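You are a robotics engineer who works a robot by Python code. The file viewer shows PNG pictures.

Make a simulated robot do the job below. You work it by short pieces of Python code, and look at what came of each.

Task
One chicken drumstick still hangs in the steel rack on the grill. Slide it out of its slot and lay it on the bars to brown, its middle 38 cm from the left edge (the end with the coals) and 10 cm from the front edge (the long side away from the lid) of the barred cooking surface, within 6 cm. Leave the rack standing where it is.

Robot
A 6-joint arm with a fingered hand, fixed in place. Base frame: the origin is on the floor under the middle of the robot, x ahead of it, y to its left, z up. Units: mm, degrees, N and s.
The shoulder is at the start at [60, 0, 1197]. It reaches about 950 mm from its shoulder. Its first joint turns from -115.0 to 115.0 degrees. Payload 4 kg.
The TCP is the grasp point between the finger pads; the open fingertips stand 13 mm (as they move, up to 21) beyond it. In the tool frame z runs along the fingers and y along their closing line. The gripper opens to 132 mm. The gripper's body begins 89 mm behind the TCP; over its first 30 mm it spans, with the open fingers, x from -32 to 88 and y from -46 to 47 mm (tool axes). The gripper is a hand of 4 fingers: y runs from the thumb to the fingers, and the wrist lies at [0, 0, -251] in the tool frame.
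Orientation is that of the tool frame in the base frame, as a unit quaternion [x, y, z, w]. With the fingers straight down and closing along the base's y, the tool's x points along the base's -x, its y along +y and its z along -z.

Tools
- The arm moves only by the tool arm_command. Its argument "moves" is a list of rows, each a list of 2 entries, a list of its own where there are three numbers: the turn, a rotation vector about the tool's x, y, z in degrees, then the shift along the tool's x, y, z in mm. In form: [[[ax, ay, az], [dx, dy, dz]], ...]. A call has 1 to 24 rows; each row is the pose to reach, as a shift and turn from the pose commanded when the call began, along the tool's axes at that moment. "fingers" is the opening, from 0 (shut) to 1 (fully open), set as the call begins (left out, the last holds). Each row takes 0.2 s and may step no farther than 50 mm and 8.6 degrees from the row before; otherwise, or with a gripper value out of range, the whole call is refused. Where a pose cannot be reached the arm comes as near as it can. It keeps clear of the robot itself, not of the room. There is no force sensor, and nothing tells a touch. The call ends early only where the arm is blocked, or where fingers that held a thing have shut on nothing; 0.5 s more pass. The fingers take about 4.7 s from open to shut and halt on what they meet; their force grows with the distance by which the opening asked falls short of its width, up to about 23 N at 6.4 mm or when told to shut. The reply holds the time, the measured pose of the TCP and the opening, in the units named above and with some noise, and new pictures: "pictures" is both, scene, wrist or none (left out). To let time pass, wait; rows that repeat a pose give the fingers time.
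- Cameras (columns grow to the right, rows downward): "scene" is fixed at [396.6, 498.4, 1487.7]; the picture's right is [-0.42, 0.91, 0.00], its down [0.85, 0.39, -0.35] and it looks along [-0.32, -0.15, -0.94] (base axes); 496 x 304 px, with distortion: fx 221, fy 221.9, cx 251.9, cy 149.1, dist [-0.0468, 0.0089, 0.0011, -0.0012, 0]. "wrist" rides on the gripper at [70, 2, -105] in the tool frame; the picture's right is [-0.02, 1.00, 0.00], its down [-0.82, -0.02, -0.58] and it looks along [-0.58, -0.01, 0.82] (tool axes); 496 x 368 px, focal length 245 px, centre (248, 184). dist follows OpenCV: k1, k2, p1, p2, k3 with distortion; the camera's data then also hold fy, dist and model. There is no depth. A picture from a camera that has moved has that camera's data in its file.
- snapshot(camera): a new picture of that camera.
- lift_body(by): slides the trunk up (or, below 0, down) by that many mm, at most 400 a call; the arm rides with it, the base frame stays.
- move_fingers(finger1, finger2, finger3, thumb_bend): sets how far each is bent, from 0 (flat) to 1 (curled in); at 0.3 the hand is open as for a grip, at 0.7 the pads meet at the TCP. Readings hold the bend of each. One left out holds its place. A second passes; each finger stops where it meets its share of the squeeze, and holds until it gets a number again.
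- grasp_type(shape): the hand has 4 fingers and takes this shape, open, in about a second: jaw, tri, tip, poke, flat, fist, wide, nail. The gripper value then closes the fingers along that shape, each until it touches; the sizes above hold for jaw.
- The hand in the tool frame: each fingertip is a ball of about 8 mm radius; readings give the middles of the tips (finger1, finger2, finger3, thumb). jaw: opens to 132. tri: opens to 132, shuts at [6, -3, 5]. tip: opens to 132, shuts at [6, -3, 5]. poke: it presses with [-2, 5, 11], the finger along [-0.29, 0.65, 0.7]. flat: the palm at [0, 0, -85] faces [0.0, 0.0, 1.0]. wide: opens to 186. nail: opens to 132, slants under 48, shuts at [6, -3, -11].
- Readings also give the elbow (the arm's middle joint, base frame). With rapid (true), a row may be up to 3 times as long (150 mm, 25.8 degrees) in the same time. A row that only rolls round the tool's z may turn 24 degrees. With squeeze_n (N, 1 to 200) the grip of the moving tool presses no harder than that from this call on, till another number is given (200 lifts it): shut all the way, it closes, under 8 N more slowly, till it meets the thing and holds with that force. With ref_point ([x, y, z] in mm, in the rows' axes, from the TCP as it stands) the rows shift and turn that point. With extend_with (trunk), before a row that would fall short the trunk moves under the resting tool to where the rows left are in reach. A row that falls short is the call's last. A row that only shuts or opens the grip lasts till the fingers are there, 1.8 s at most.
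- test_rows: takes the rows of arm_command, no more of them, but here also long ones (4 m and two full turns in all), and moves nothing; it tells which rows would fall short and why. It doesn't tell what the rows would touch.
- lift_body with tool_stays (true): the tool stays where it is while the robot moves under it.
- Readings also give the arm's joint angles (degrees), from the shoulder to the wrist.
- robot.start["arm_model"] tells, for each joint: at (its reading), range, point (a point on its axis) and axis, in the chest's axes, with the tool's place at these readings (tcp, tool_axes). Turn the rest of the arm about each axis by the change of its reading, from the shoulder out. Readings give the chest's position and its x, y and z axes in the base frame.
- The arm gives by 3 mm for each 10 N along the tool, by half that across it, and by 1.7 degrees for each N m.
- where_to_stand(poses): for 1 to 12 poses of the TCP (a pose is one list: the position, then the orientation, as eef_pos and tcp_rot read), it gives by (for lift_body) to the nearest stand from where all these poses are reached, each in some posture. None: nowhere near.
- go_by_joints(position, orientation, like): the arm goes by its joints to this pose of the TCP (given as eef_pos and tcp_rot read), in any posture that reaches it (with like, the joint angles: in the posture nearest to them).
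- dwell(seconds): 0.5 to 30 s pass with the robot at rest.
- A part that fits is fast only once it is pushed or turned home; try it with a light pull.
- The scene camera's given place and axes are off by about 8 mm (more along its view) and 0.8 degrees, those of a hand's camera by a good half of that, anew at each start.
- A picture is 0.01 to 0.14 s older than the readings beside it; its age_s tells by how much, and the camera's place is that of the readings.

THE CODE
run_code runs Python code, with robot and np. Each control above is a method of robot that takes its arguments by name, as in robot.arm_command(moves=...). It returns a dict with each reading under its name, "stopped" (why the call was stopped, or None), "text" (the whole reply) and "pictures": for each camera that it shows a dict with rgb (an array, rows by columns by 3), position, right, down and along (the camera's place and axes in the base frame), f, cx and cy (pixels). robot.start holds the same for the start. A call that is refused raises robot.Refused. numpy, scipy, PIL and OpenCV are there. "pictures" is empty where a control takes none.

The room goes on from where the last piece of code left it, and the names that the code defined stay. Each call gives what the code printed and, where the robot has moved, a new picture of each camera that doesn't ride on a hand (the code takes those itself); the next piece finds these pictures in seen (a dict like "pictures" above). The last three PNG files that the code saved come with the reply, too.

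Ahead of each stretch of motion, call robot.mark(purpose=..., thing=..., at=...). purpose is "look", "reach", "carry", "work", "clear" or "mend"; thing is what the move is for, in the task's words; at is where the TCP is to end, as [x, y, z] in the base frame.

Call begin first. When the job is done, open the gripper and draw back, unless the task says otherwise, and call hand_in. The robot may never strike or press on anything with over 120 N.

Request:
begin()

```text
The code runs in /workdir/runs/start0.
clock: 0.0
eef_pos: [222.2, 303.8, 1175.6]
tcp_rot: [0.0, 1.0, 0.0, -0.001]
opening: 131.9
shape: jaw
bend: [0.3, 0.3, 0.3, 0.3]
fingertips: [[18.2, 73.7, 4.6], [-17.8, 74.2, 5.4], [-18.1, -73.9, 6.3], [17.7, -74.6, 4.4]]
joint angles: [-62.0, 6.9, 0.0, 120.5, 0.0, 52.6, -28.0]
elbow: [100.4, 73.8, 1580.1]
trunk travel left (down, up): [-904.0, 86.0]
chest position: [-0.1, 1.5, 1197.6]
chest axes: [[1.0, 0.0004, 0.0], [-0.0004, 1.0, 0.0], [0.0, 0.0, 1.0]]
at 0 s; pictures: scene
```

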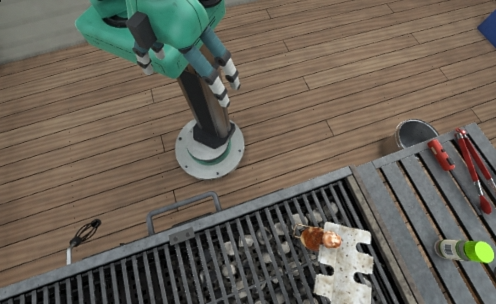

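```python
from PIL import Image
import cv2
print(robot.start.keys())
print(robot.start['arm_model'])
s=robot.snapshot(camera='scene'); print(s['text'])
w=robot.snapshot(camera='wrist'); print(w['text'])
S0=s['pictures']['scene']; W0=w['pictures']['wrist']
print({k:v for k,v in S0.items() if k!='rgb'})
print({k:v for k,v in W0.items() if k!='rgb'})
def save(p,name,k=3,box=None):
    im=Image.fromarray(p['rgb'] if isinstance(p,dict) else p)
    if box: im=im.crop(box)
    im=im.resize((im.width*k,im.height*k),Image.BICUBIC); im.save(name)
save(S0,'s0.png'); save(W0,'w0.png'); save(S0,'s0c.png',8,(270,190,400,304))
```

```text
dict_keys(['stopped', 'text', 'clock', 'eef_pos', 'tcp_rot', 'opening', 'shape', 'bend', 'fingertips', 'joint angles', 'elbow', 'trunk travel left (down, up)', 'chest position', 'chest axes', 'pictures', 'arm_model'])
{'at': [-61.99, 6.89, 0.0, 120.55, 0.0, 52.56, -28.04], 'range': [[-112.0, 112.0], [-18.0, 155.0], [0.0, 0.0], [2.0, 147.0], [-164.0, 164.0], [-115.0, 115.0], [-172.0, 172.0]], 'point': [[60.0, 0.0, -100.0], [60.0, 0.0, 0.0], [66.6, 12.4, 116.1], [99.3, 74.0, 382.6], [145.8, 161.3, 353.8], [221.9, 304.4, 229.7], [221.9, 304.4, 159.7]], 'axis': [[0.0, 0.0, -1.0], [-0.8828, 0.4697, 0.0], [0.0, 0.0, 0.0], [-0.8828, 0.4697, 0.0], [0.3729, 0.701, -0.6079], [-0.8828, 0.4697, 0.0], [0.0, 0.0, -1.0]], 'slides': [False, False, False, False, False, False, False], 'tcp': [221.9, 304.3, -21.7], 'tool_axes': [[-1.0, -0.0005, 0.0], [-0.0005, 1.0, 0.0], [0.0, 0.0, -1.0]]}
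taken
taken
{'position': array([ 396.6,  498.4, 1487.7]), 'right': array([-0.4204,  0.9073,  0.    ]), 'down': array([ 0.8484,  0.3931, -0.3544]), 'along': array([-0.3216, -0.149 , -0.9351]), 'f': 221.0, 'cx': 251.9, 'cy': 149.1, 'fy': 221.9, 'dist': array([-0.0468,  0.0089,  0.0011, -0.0012,  0.    ]), 'model': 'radial', 'age_s': 0.074}
{'position': array([ 152.3,  305.6, 1279.2]), 'right': array([2.500e-02, 9.997e-01, 1.000e-04]), 'down': array([ 0.816 , -0.0204,  0.5777]), 'along': array([ 0.5775, -0.0144, -0.8162]), 'f': 245.0, 'cx': 248.0, 'cy': 184.0, 'age_s': 0.022}
at 0 s; pictures: s0.png, w0.png, s0c.png
```

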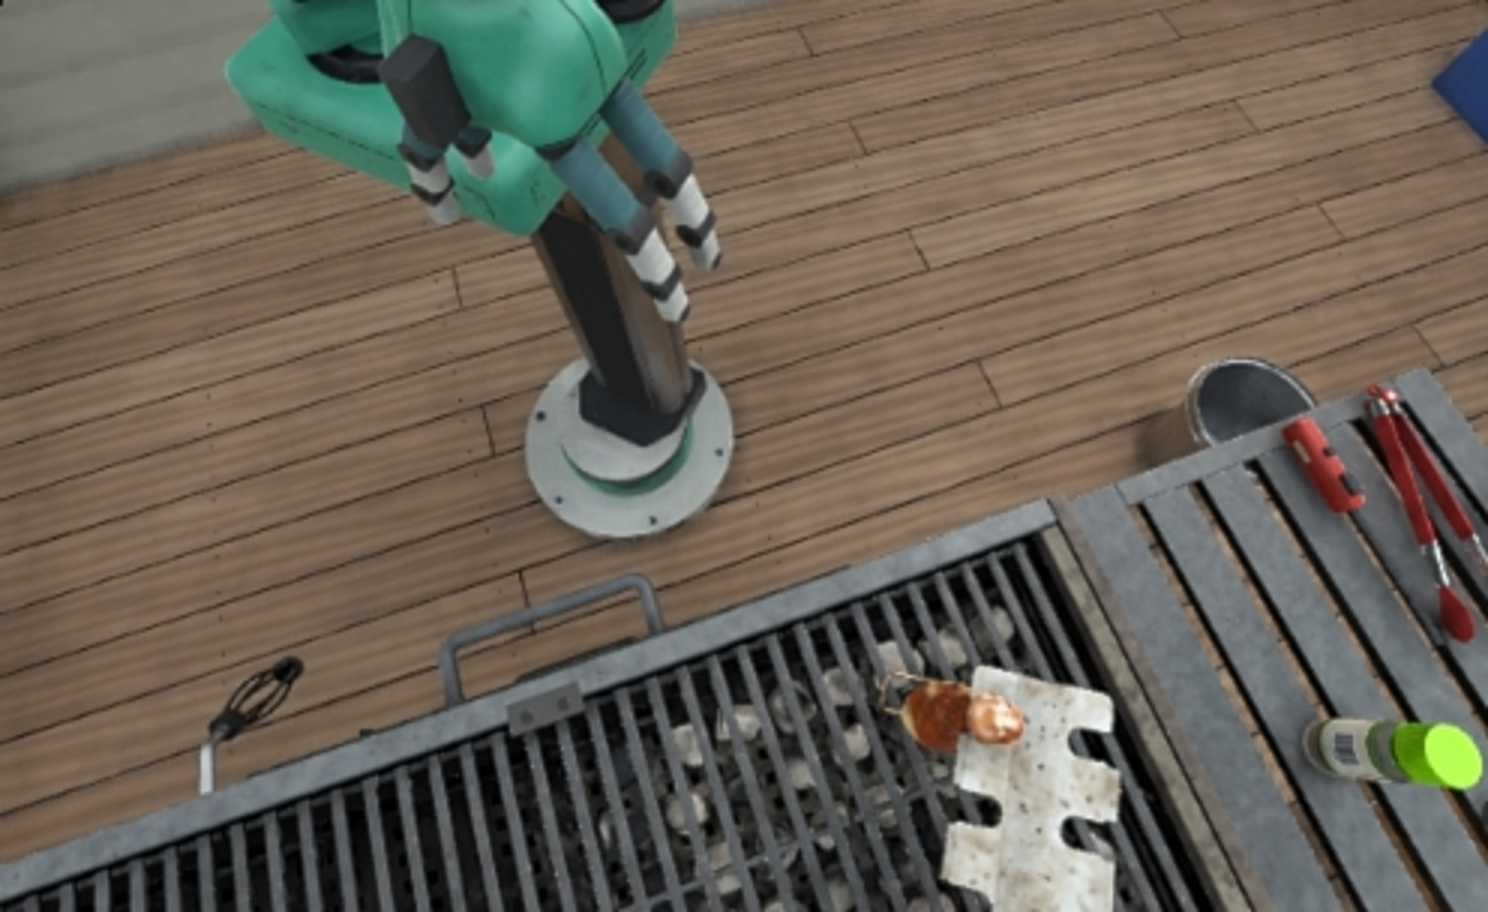

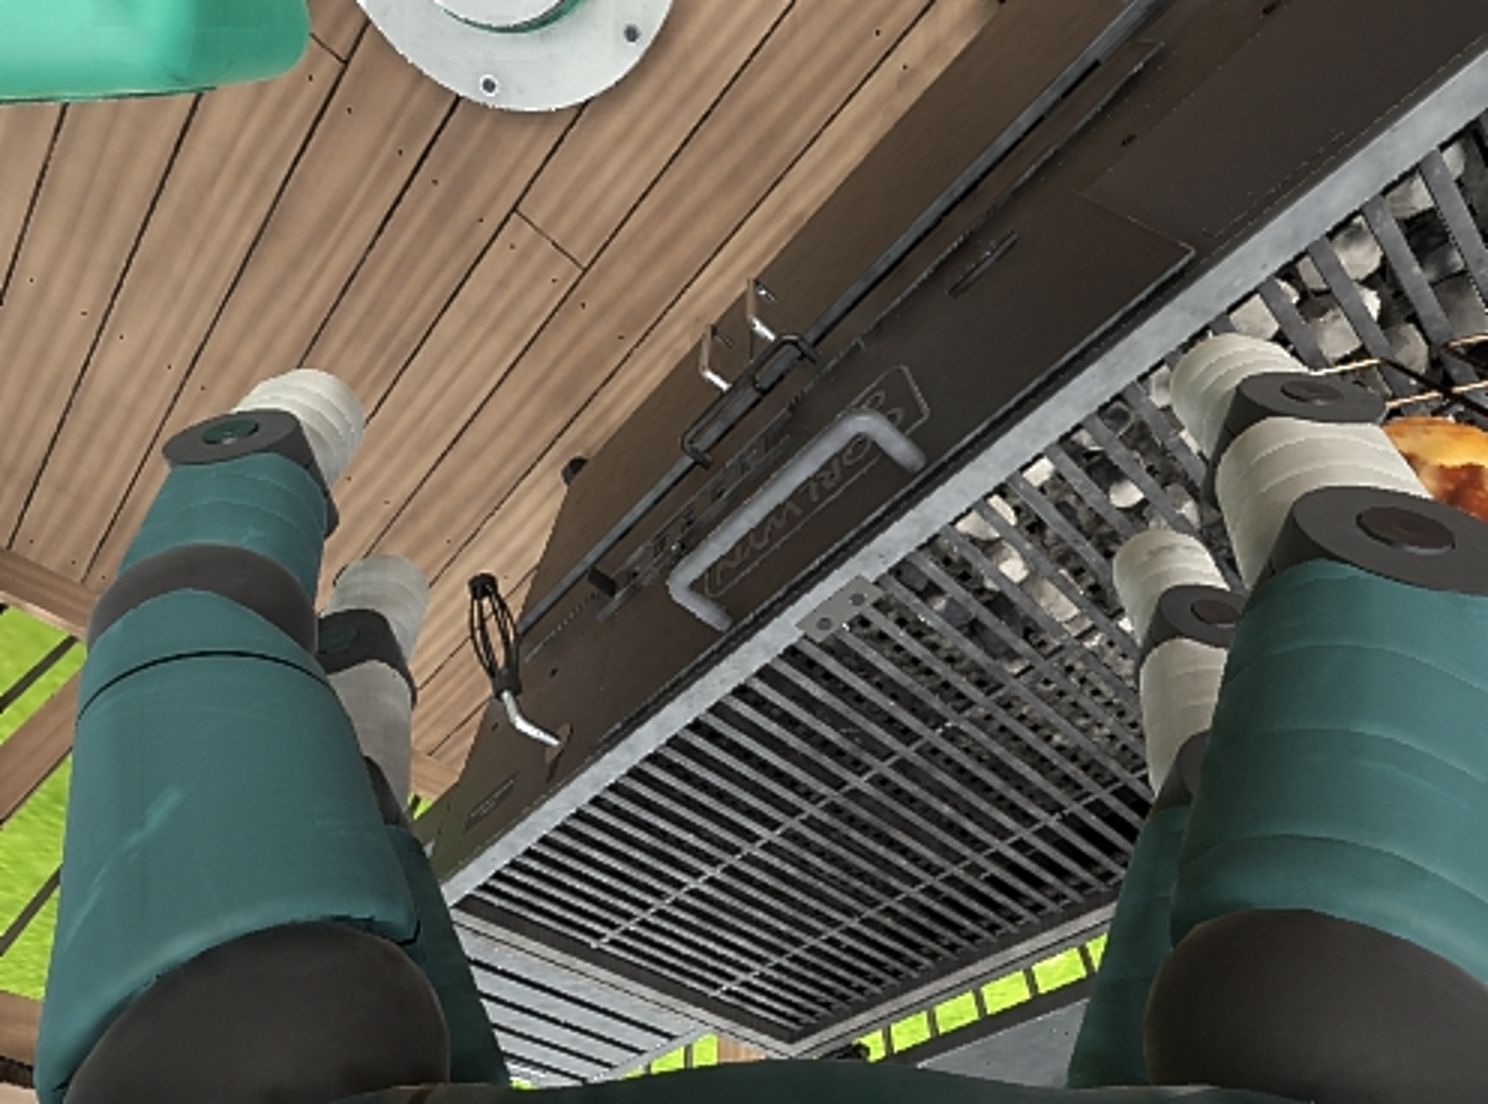

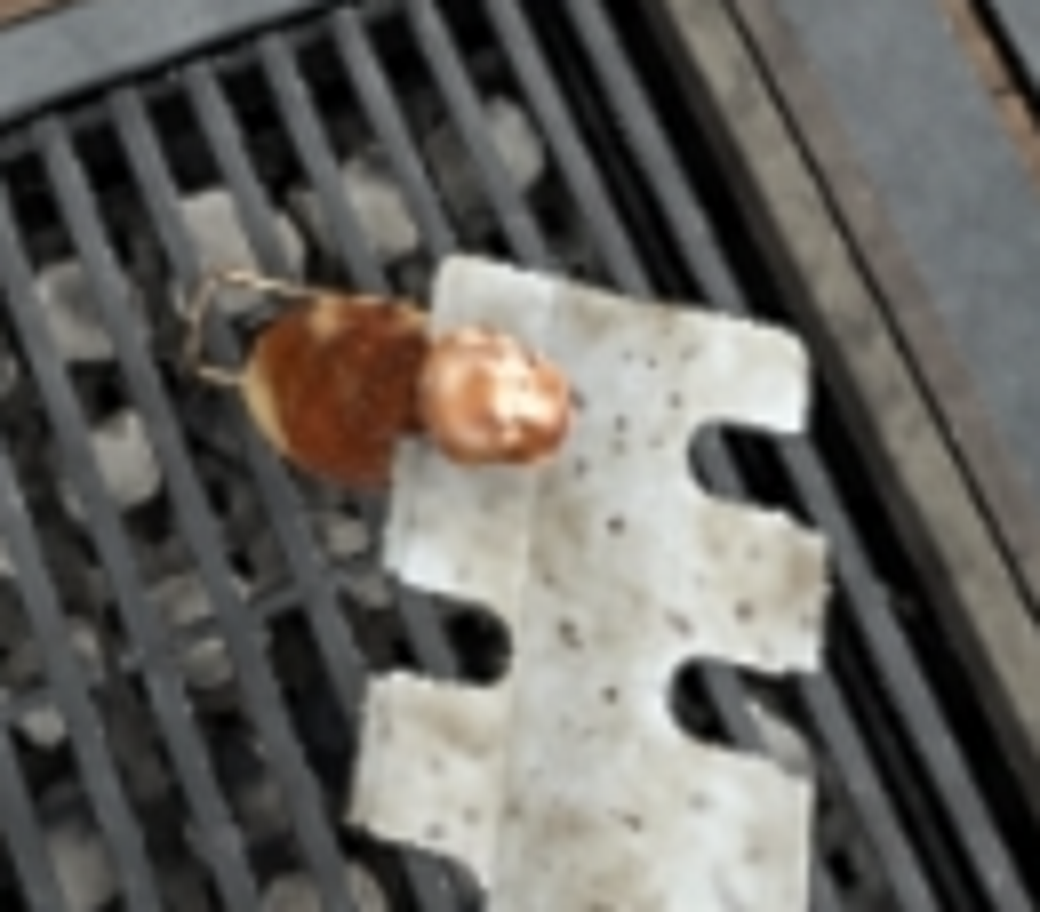

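```python
from scipy.spatial.transform import Rotation as R, Slerp
def avg(cam,n=6):
    ps=[robot.snapshot(camera=cam)['pictures'][cam] for _ in range(n)]
    p=dict(ps[-1]); p['rgb']=np.mean([q['rgb'].astype(float) for q in ps],0).round().astype(np.uint8)
    for k in ['position','right','down','along']: p[k]=np.mean([q[k] for q in ps],0)
    return p
S0=avg('scene'); W0=avg('wrist')
def ray(p,u,v):
    if 'dist' in p:
        K=np.array([[p['f'],0,p['cx']],[0,p['fy'],p['cy']],[0,0,1]])
        x,y=cv2.undistortPoints(np.array([[[u,v]]],float),K,np.array(p['dist']))[0,0]
    else: x,y=(u-p['cx'])/p['f'],(v-p['cy'])/p['f']
    d=x*p['right']+y*p['down']+p['along']; return np.array(p['position'],float),d/np.linalg.norm(d)
def onz(p,u,v,z):
    o,d=ray(p,u,v); return o+d*(z-o[2])/d[2]
def tri(*obs):
    A=np.zeros((3,3));b=np.zeros(3);rs=[ray(*o) for o in obs]
    for o,d in rs:
        M=np.eye(3)-np.outer(d,d);A+=M;b+=M@o
    X=np.linalg.solve(A,b)
    return X.round(1),[round(float(np.linalg.norm(np.cross(X-o,d))),1) for o,d in rs]
def proj(p,X):
    X=np.array(X,float)-p['position']; c=np.array([X@p['right'],X@p['down'],X@p['along']])
    if 'dist' in p:
        K=np.array([[p['f'],0,p['cx']],[0,p['fy'],p['cy']],[0,0,1]])
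        return cv2.projectPoints(c.reshape(1,1,3),np.zeros(3),np.zeros(3),K,np.array(p['dist']))[0][0,0]
    return np.array([p['cx']+p['f']*c[0]/c[2],p['cy']+p['f']*c[1]/c[2]])
def px(u,v,k=3,o=(0,0)): return ((u+.5)/k-.5+o[0],(v+.5)/k-.5+o[1])
print(tri((S0,*px(527,716)),(W0,*px(824,623))))
print(tri((S0,*px(563,704)),(W0,*px(857,598))))
print('base screws',tri((S0,*px(653,520)),(W0,*px(489,85))),tri((S0,*px(719,452)),(W0,*px(631,33))))
print('crank',tri((S0,*px(288,668)),(W0,*px(483,585))))
print('handle',tri((S0,*px(448,645)),(W0,*px(676,583))),tri((S0,*px(638,582)),(W0,*px(866,418))))
save(S0,'s0c.png',8,(270,160,400,304)); save(W0,'w0c.png',8,(380,60,496,200)); save(S0,'s0d.png',6,(130,170,300,304))
```

```text
(array([483.1, 342.2, 905.3]), [10.3, 10.3])
(array([462.5, 363.6, 904.3]), [9.9, 9.9])
base screws (array([201.2, 145.6, 443.3]), [84.7, 84.7]) (array([137.8, 269.2, 625.7]), [47.6, 47.6])
crank (array([584.3,  30.4, 727.1]), [15.0, 15.0])
handle (array([467.8, 240.8, 878.3]), [10.9, 10.9]) (array([345.7, 365.3, 878.9]), [9.2, 9.2])
at 0 s; pictures: s0c.png, w0c.png, s0d.png
```

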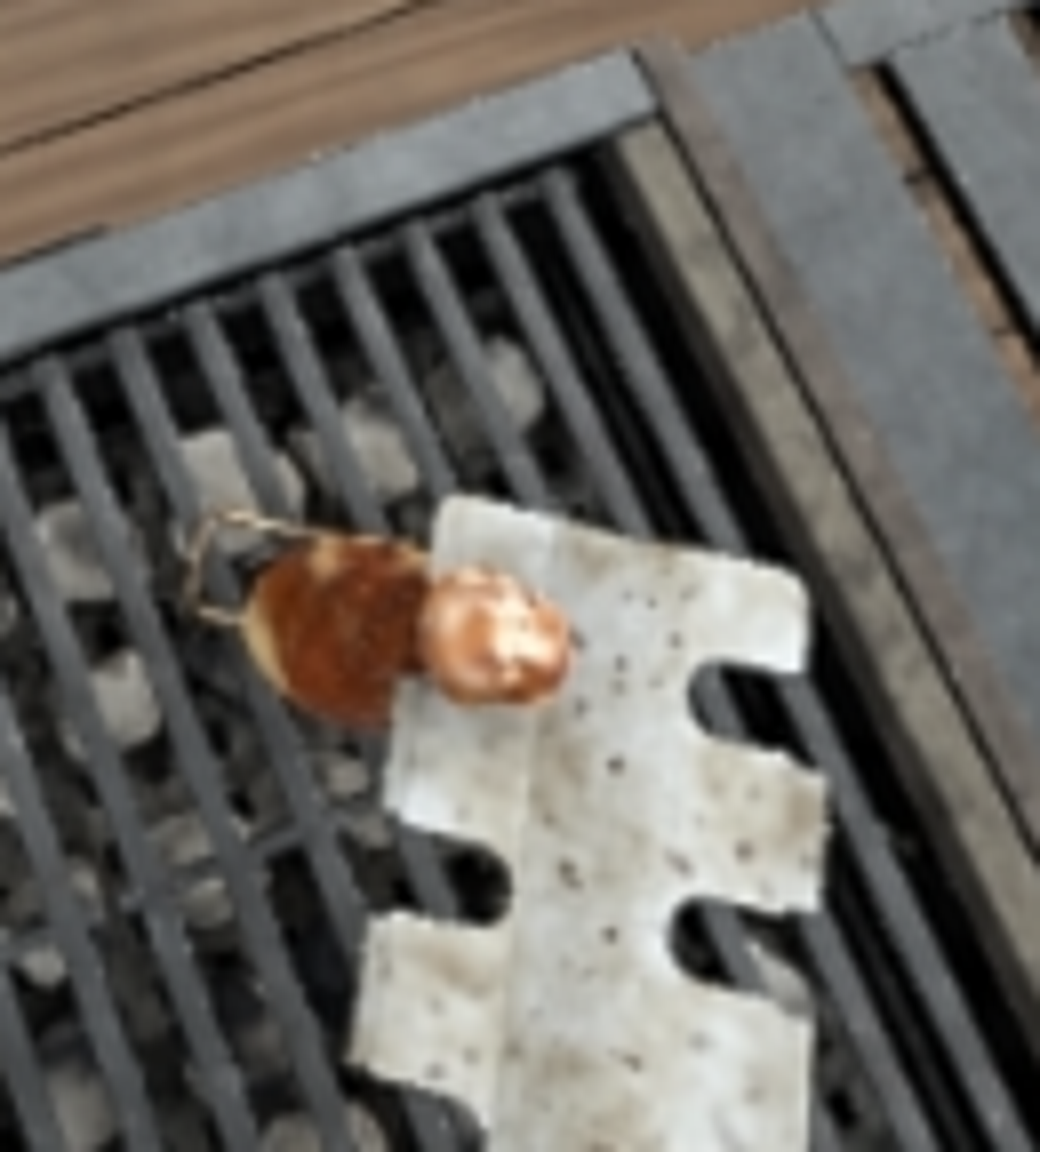

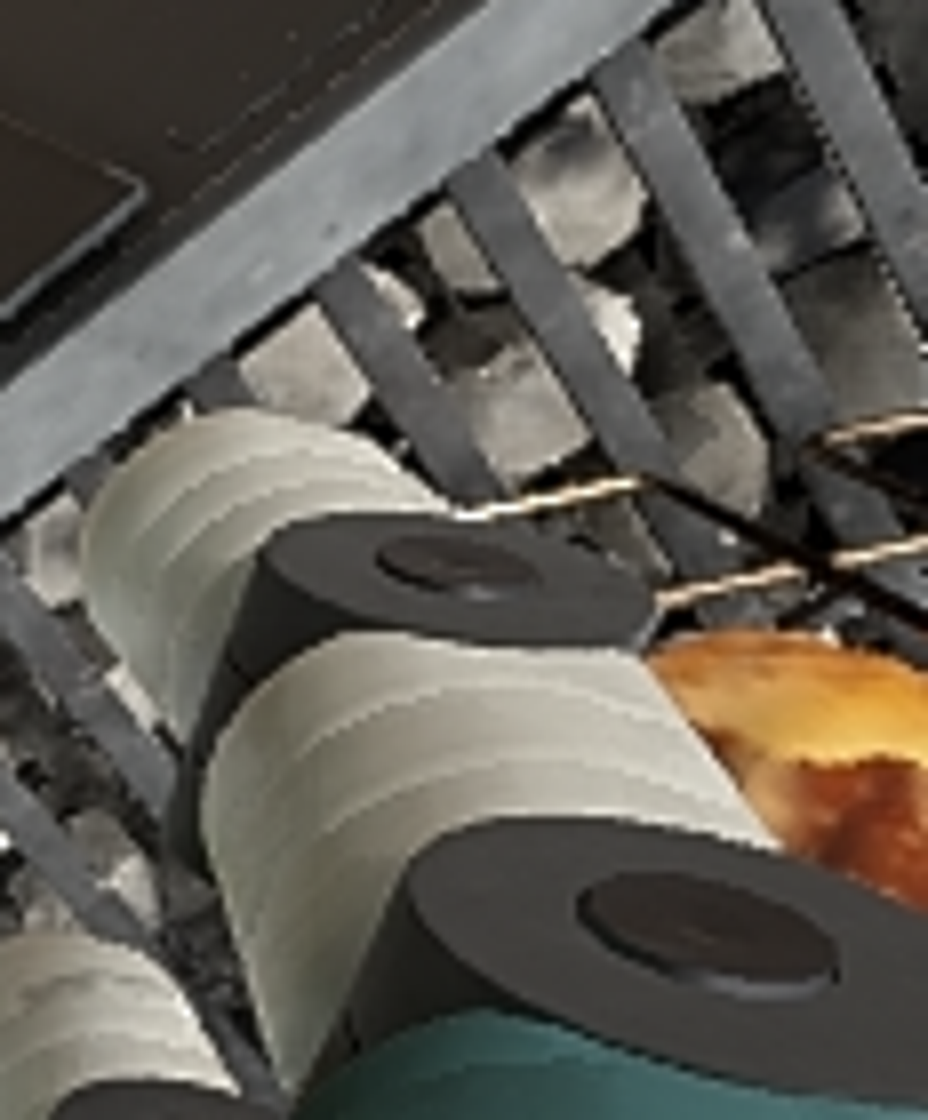

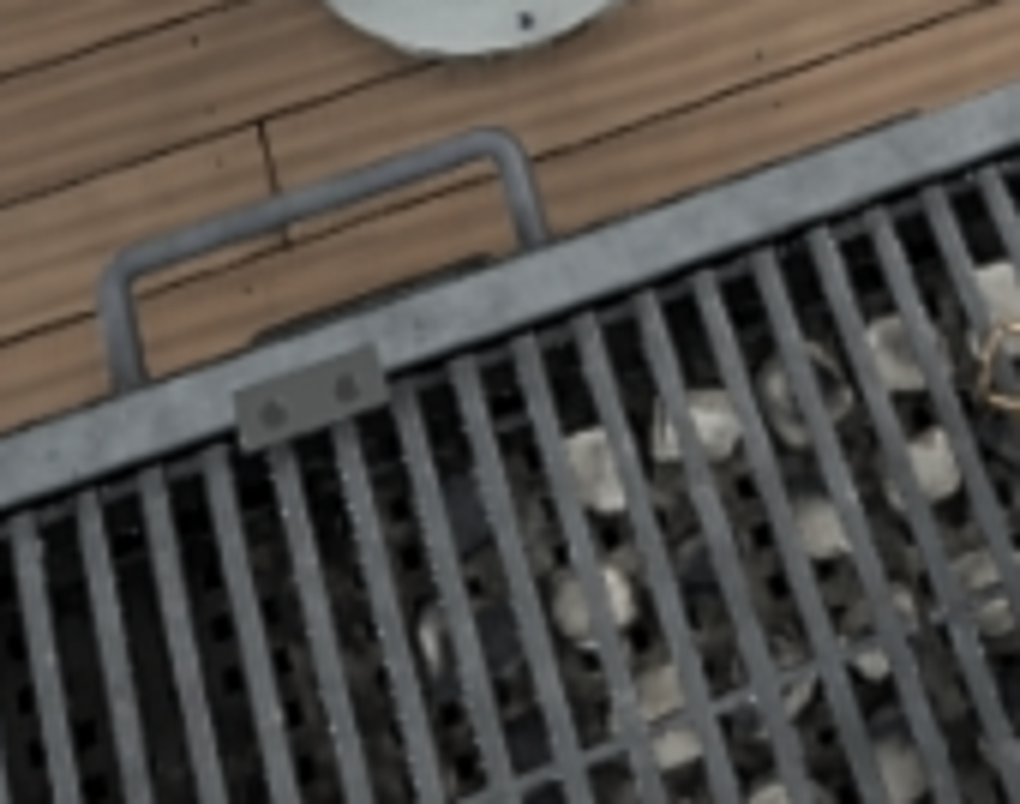

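```python
def projN(p,X):
    X=X-p['position']; c=np.stack([X@p['right'],X@p['down'],X@p['along']],-1)
    x=c[...,0]/c[...,2]; y=c[...,1]/c[...,2]
    if 'dist' in p:
        k1,k2,p1,p2,k3=p['dist']; r2=x*x+y*y; f=1+k1*r2+k2*r2*r2
        x,y=x*f+2*p1*x*y+p2*(r2+2*x*x), y*f+p1*(r2+2*y*y)+2*p2*x*y
    u=p['cx']+p['f']*x; v=p['cy']+p.get('fy',p['f'])*y
    u=np.where(c[...,2]>0,u,-1e4)
    return u,v
def top(p,z,x0,x1,y0,y1,s=1,grid=100):
    xs=np.arange(x1,x0,-1/s); ys=np.arange(y1,y0,-1/s)
    Y,X=np.meshgrid(ys,xs); P=np.stack([X,Y,np.full_like(X,z)],-1)
    u,v=projN(p,P); im=cv2.remap(p['rgb'],u.astype('f4'),v.astype('f4'),cv2.INTER_CUBIC)
    for x in range(int(np.ceil(x0/grid))*grid,x1,grid):
        r=int((x1-x)*s); cv2.line(im,(0,r),(im.shape[1],r),(0,255,255),1); cv2.putText(im,f'x{x}',(2,r-2),0,.45,(255,255,0),1)
    for y in range(int(np.ceil(y0/grid))*grid,y1,grid):
        c=int((y1-y)*s); cv2.line(im,(c,0),(c,im.shape[0]),(0,255,255),1); cv2.putText(im,f'y{y}',(c+2,12),0,.45,(255,255,0),1)
    return im
Image.fromarray(top(S0,900,0,1200,-200,1100)).save('t1.png')
Image.fromarray(top(W0,900,0,1200,-200,1100)).save('t2.png')
o=(270,160)
for z in (1020,1040,1060):
    print(z,[onz(S0,*px(*q,8,o),z).round() for q in [(497,637),(440,492),(806,572),(385,812),(350,1060),(828,775),(812,1015)]])
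print('meat',[onz(S0,*px(340,630,8,o),z).round() for z in (930,950,970)])
print('foot',[onz(S0,*px(*q,8,o),895).round() for q in [(222,512),(190,605),(555,175)]])
print('base',onz(S0,*px(630,440),10),[onz(S0,*px(*q),15).round() for q in [(653,520),(719,452),(559,499),(541,415)]],[onz(W0,*px(*q),15).round() for q in [(489,85),(631,33)]])
```

```text
1020 [array([ 342.,  648., 1020.]), array([ 315.,  624., 1020.]), array([ 295.,  715., 1020.]), array([ 390.,  635., 1020.]), array([ 443.,  646., 1020.]), array([ 338.,  732., 1020.]), array([ 390.,  742., 1020.])]
1040 [array([ 344.,  641., 1040.]), array([ 318.,  618., 1040.]), array([ 299.,  706., 1040.]), array([ 391.,  629., 1040.]), array([ 441.,  639., 1040.]), array([ 341.,  722., 1040.]), array([ 391.,  732., 1040.])]
1060 [array([ 346.,  635., 1060.]), array([ 322.,  613., 1060.]), array([ 304.,  697., 1060.]), array([ 391.,  624., 1060.]), array([ 439.,  633., 1060.]), array([ 343.,  712., 1060.]), array([ 391.,  722., 1060.])]
meat [array([349., 633., 930.]), array([350., 628., 950.]), array([352., 623., 970.])]
foot [array([328., 595., 895.]), array([358., 596., 895.]), array([178., 660., 895.])]
base [ -3.21136345 -21.58863058  10.        ] [array([148., 122.,  15.]), array([-64., 187.,  15.]), array([196., -99.,  15.]), array([  32., -248.,   15.])] [array([205., -68.,  15.]), array([148., 146.,  15.])]
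at 0 s; pictures: t1.png, t2.png
```

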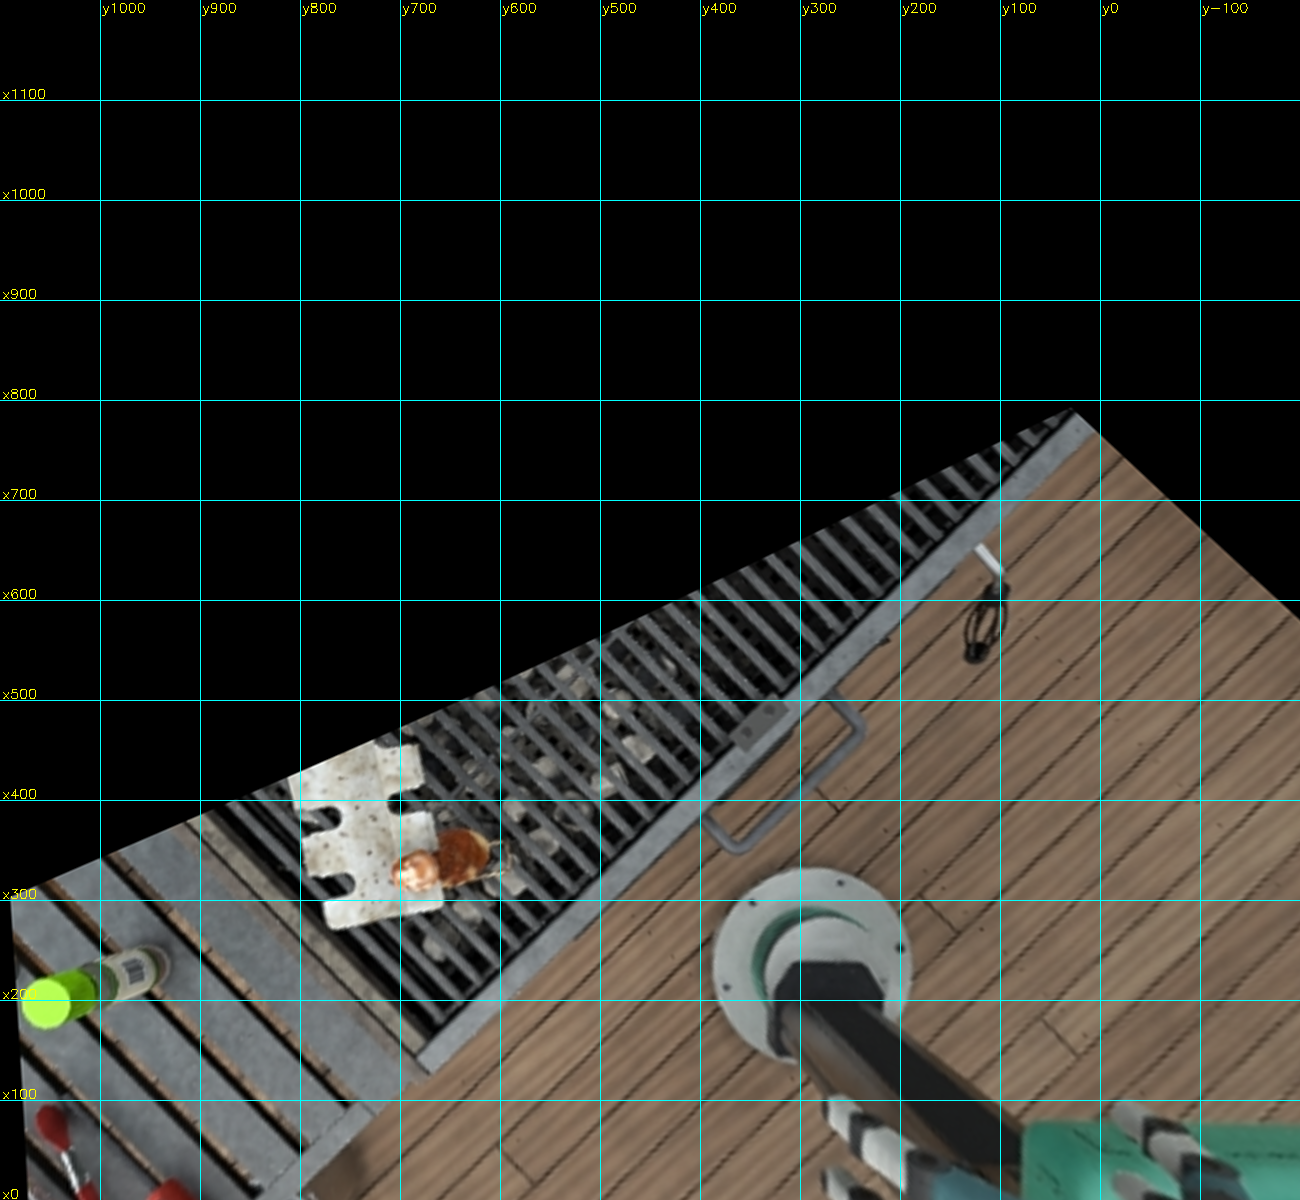

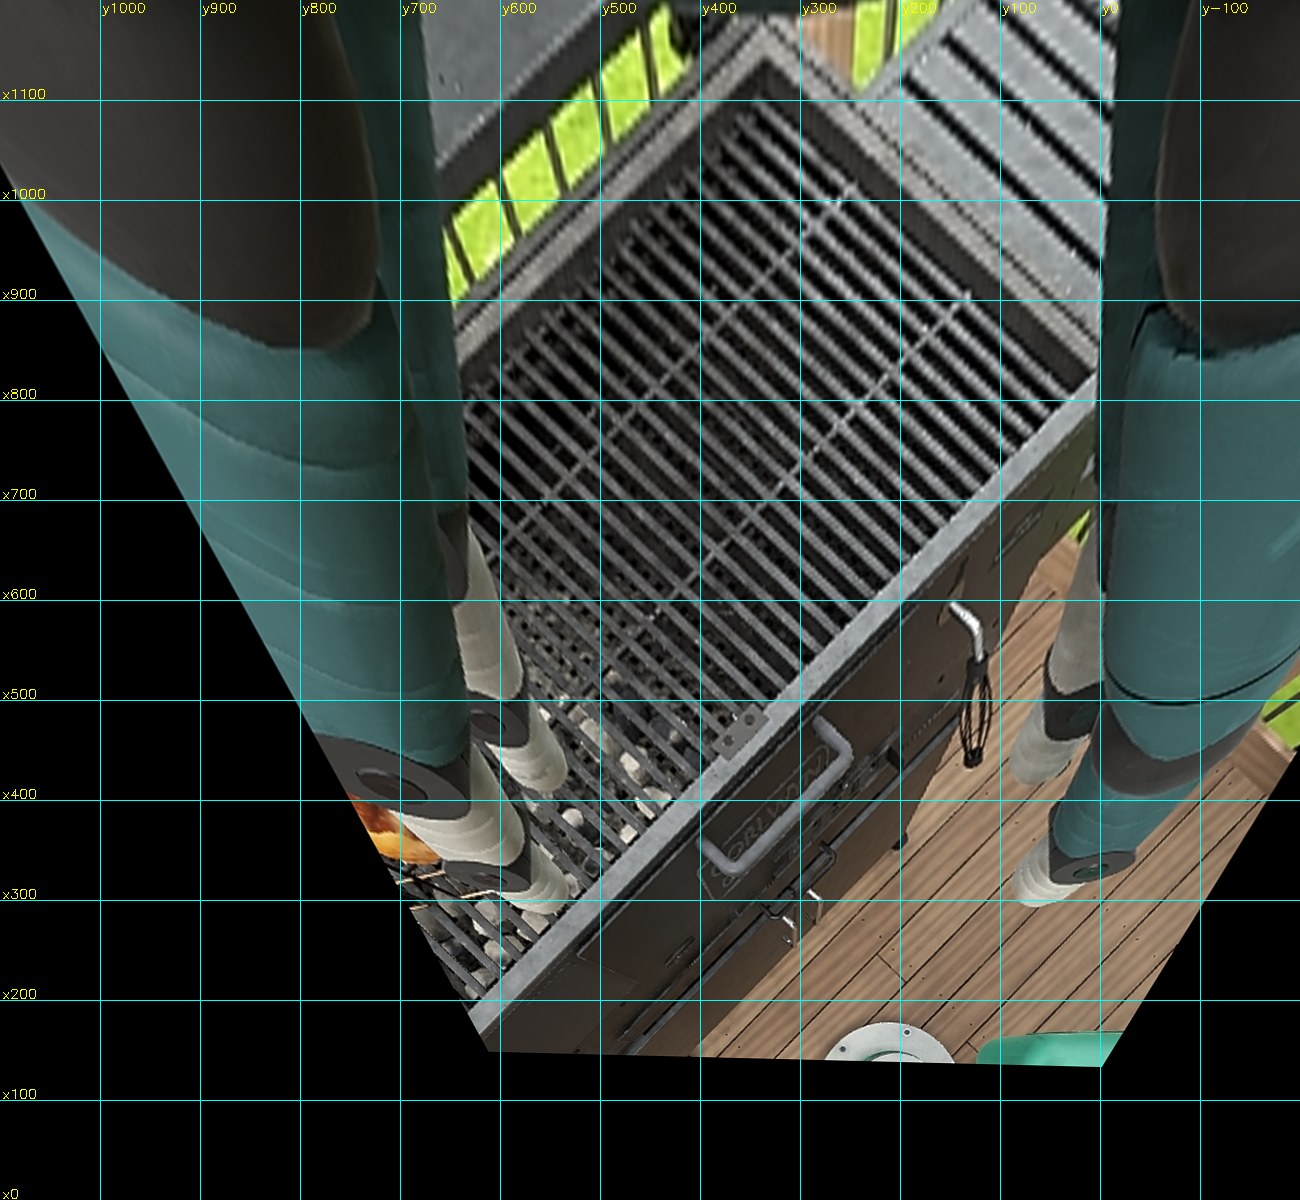

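```python
cmdP=np.array([222.0,304.1,1175.7]); cmdR=R.from_quat([0,1,0,0])
def ori(head,pitch,roll=0):
    # heading of fingers in the xy plane, pitch below horizontal; tool x (camera) up/forward
    h=np.radians(head);a=np.radians(pitch)
    f=np.array([np.cos(h),np.sin(h),0]);up=np.array([0,0,1.])
    z=f*np.cos(a)-up*np.sin(a); x=f*np.sin(a)+up*np.cos(a)
    return R.from_matrix(np.stack([x,np.cross(z,x),z],1))*R.from_euler('z',roll,degrees=True)
def rows_of(poses):
    return [[np.degrees((cmdR.inv()*r).as_rotvec()).round(3).tolist(),cmdR.inv().apply(np.array(p)-cmdP).round(2).tolist()] for p,r in poses]
def line(P,Rr,n,ctrl=None,P0=None,R0=None,ease=True):
    P0=cmdP if P0 is None else np.array(P0,float); R0=cmdR if R0 is None else R0; P=np.array(P,float)
    sl=Slerp([0,1],R.concatenate([R0,Rr])); out=[]
    for i in range(1,n+1):
        t=i/n
        if ease: t=0.5*t+0.5*(3*t*t-2*t**3)
        p=P0+(P-P0)*t if ctrl is None else (1-t)**2*P0+2*t*(1-t)*np.array(ctrl)+t*t*P
        out.append((p,sl(min(t,1))))
    return out
def go(poses,**kw):
    global cmdP,cmdR,last
    last=robot.arm_command(moves=rows_of(poses),**kw)
    cmdP=np.array(poses[-1][0],float); cmdR=poses[-1][1]
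    print(last['text']); print('err',(np.array(last['eef_pos'])-cmdP).round(1),np.degrees((cmdR.inv()*R.from_quat(last['tcp_rot'])).as_rotvec()).round(2))
    return last
p1=line([330,450,1120],ori(101,35),16)
print(robot.test_rows(moves=rows_of(p1+[([368,520,1020],ori(101,25)),([345,635,960],ori(101,25)),([360,560,965],ori(101,25)),([500,450,1000],ori(90,70)),([520,455,920],ori(90,115))]))['text'])
```

```text
would fall short: row 21 (row 21: the arm is stretched; short by 17.0 mm and 10.0 degrees; no clear posture reaches the last pose from here; it does with the tool turned by [30.0, 0.0, 0.0] degrees about the base axes; with extend_with the robot looks for a place from which the rows are in reach)
fingertips at the last pose, as now bent (base frame): [[594.0, 470.0, 908.0], [594.0, 437.0, 923.0], [446.0, 437.0, 923.0], [446.0, 470.0, 908.0]]
at 0 s; pictures: scene
```

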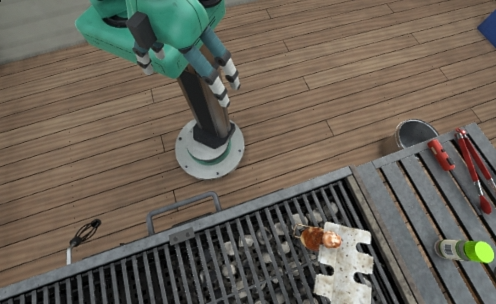

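```python
robot.mark(purpose='reach',thing='chicken drumstick',at=[335,455,1115])
go(line([335,455,1115],ori(101,35),15))
W1=avg('wrist'); S1=avg('scene'); L1=last
save(W1,'w1.png'); save(S1,'s1.png')
```

```text
clock: 3.5
eef_pos: [335.2, 454.8, 1115.3]
tcp_rot: [0.566, 0.684, 0.292, -0.357]
opening: 131.9
shape: jaw
bend: [0.3, 0.3, 0.3, 0.3]
fingertips: [[18.2, 73.7, 4.6], [-17.8, 74.2, 5.4], [-18.1, -73.9, 6.3], [17.7, -74.6, 4.4]]
joint angles: [-38.8, 31.4, 0.0, 121.8, 96.5, 46.8, -56.6]
elbow: [242.9, 147.6, 1510.4]
joints allow a turn about the tool's z of: [230.0, -110.0]
trunk travel left (down, up): [-904.0, 86.0]
chest position: [-0.1, 1.5, 1197.6]
chest axes: [[1.0, 0.0, 0.0], [0.0, 1.0, 0.0], [0.0, 0.0, 1.0]]
err [ 0.2 -0.2  0.3] [ 0.09 -0.1   0.26]
at 4 s; pictures: scene, w1.png, s1.png
```

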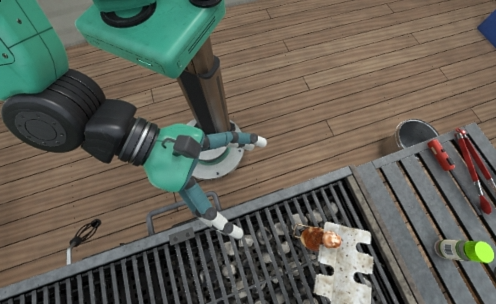

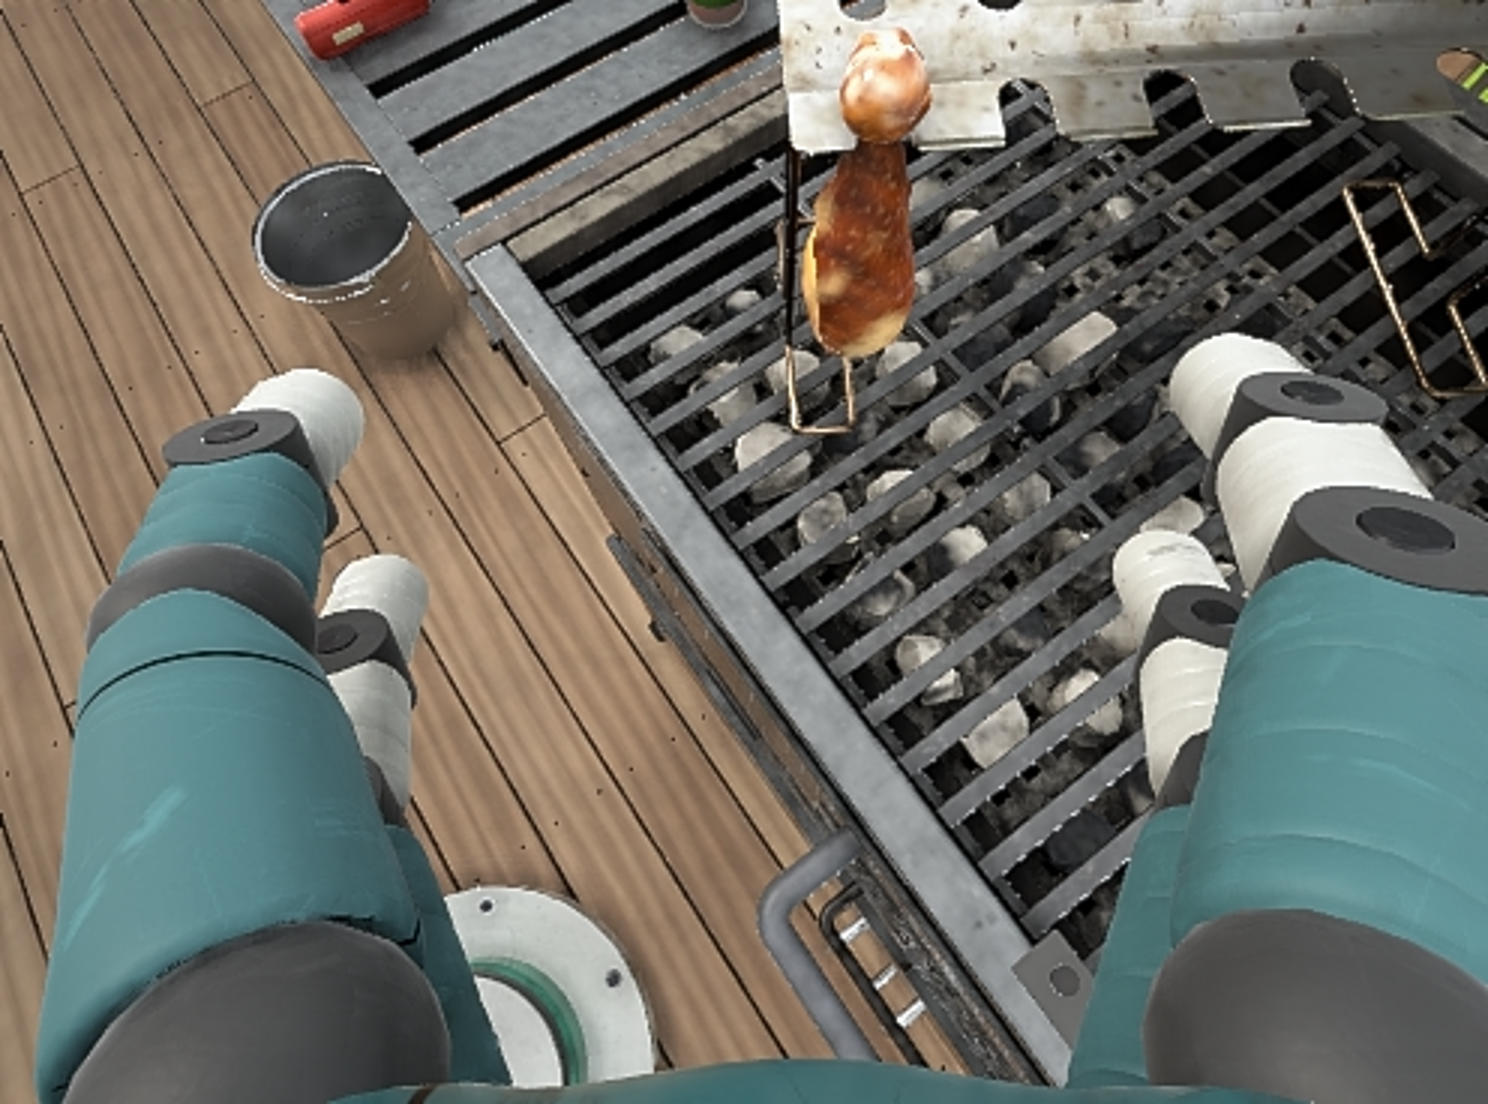

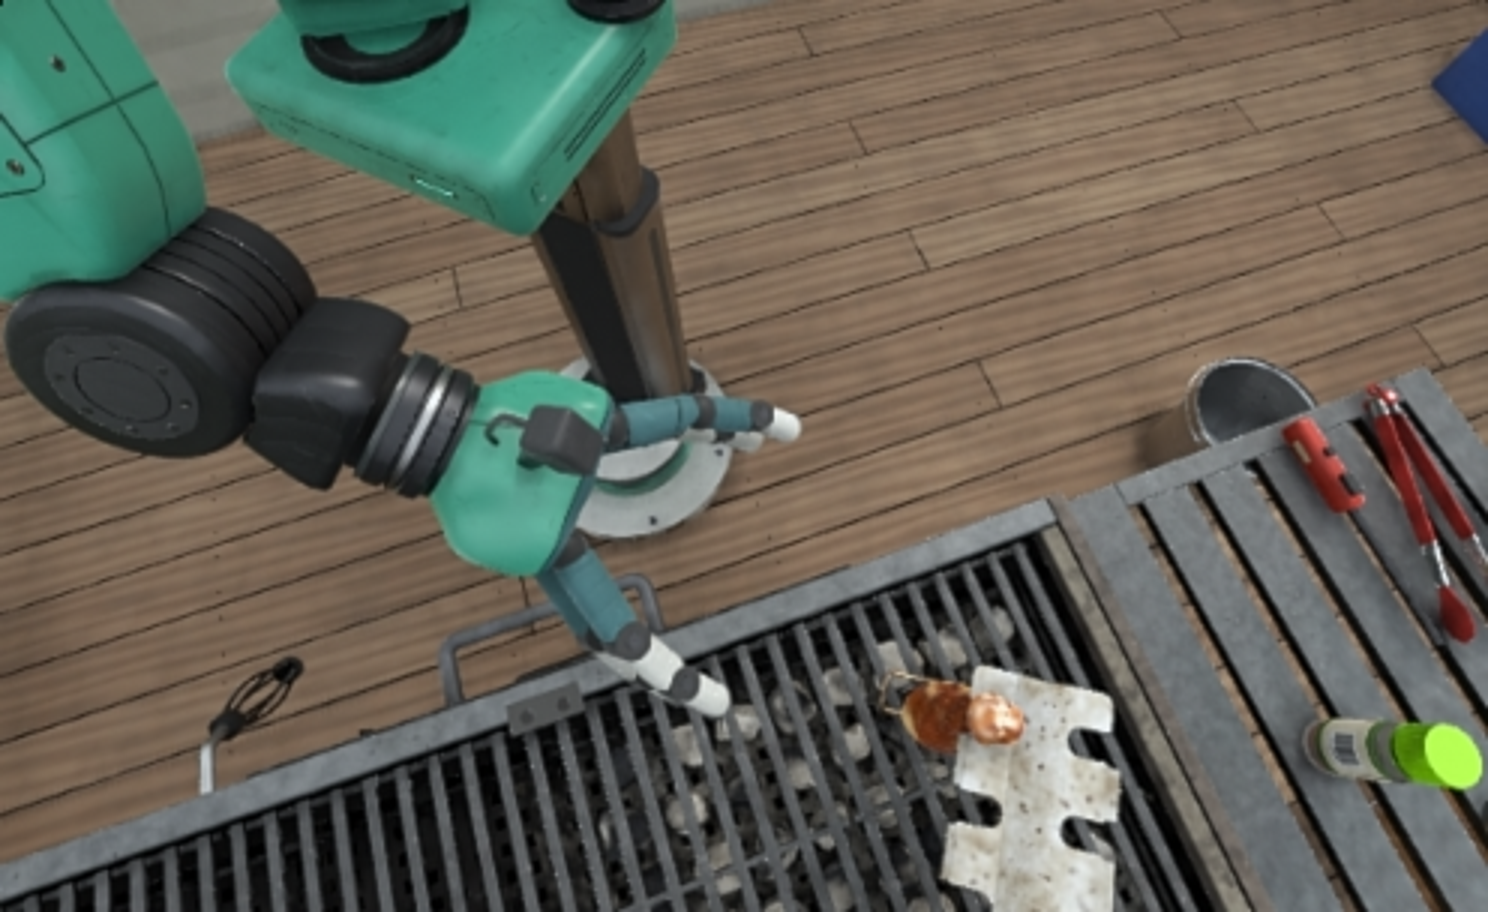

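```python
def gam(p,g=0.6): return (255*(p['rgb']/255.)**g).astype(np.uint8)
save(gam(W1,.75),'a.png',8,(240,0,360,155)); save(gam(W1),'b.png',8,(376,0,496,145)); save(gam(W0),'c.png',12,(420,90,496,180))
print({k:v for k,v in W1.items() if k!='rgb'})
```

```text
{'position': array([ 345. ,  410.4, 1230.5]), 'right': array([ 0.9842,  0.1753, -0.0234]), 'down': array([ 0.1573, -0.9284, -0.3366]), 'along': array([-0.0808,  0.3276, -0.9413]), 'f': 245.0, 'cx': 248.0, 'cy': 184.0, 'age_s': 0.05}
at 4 s; pictures: a.png, b.png, c.png
```

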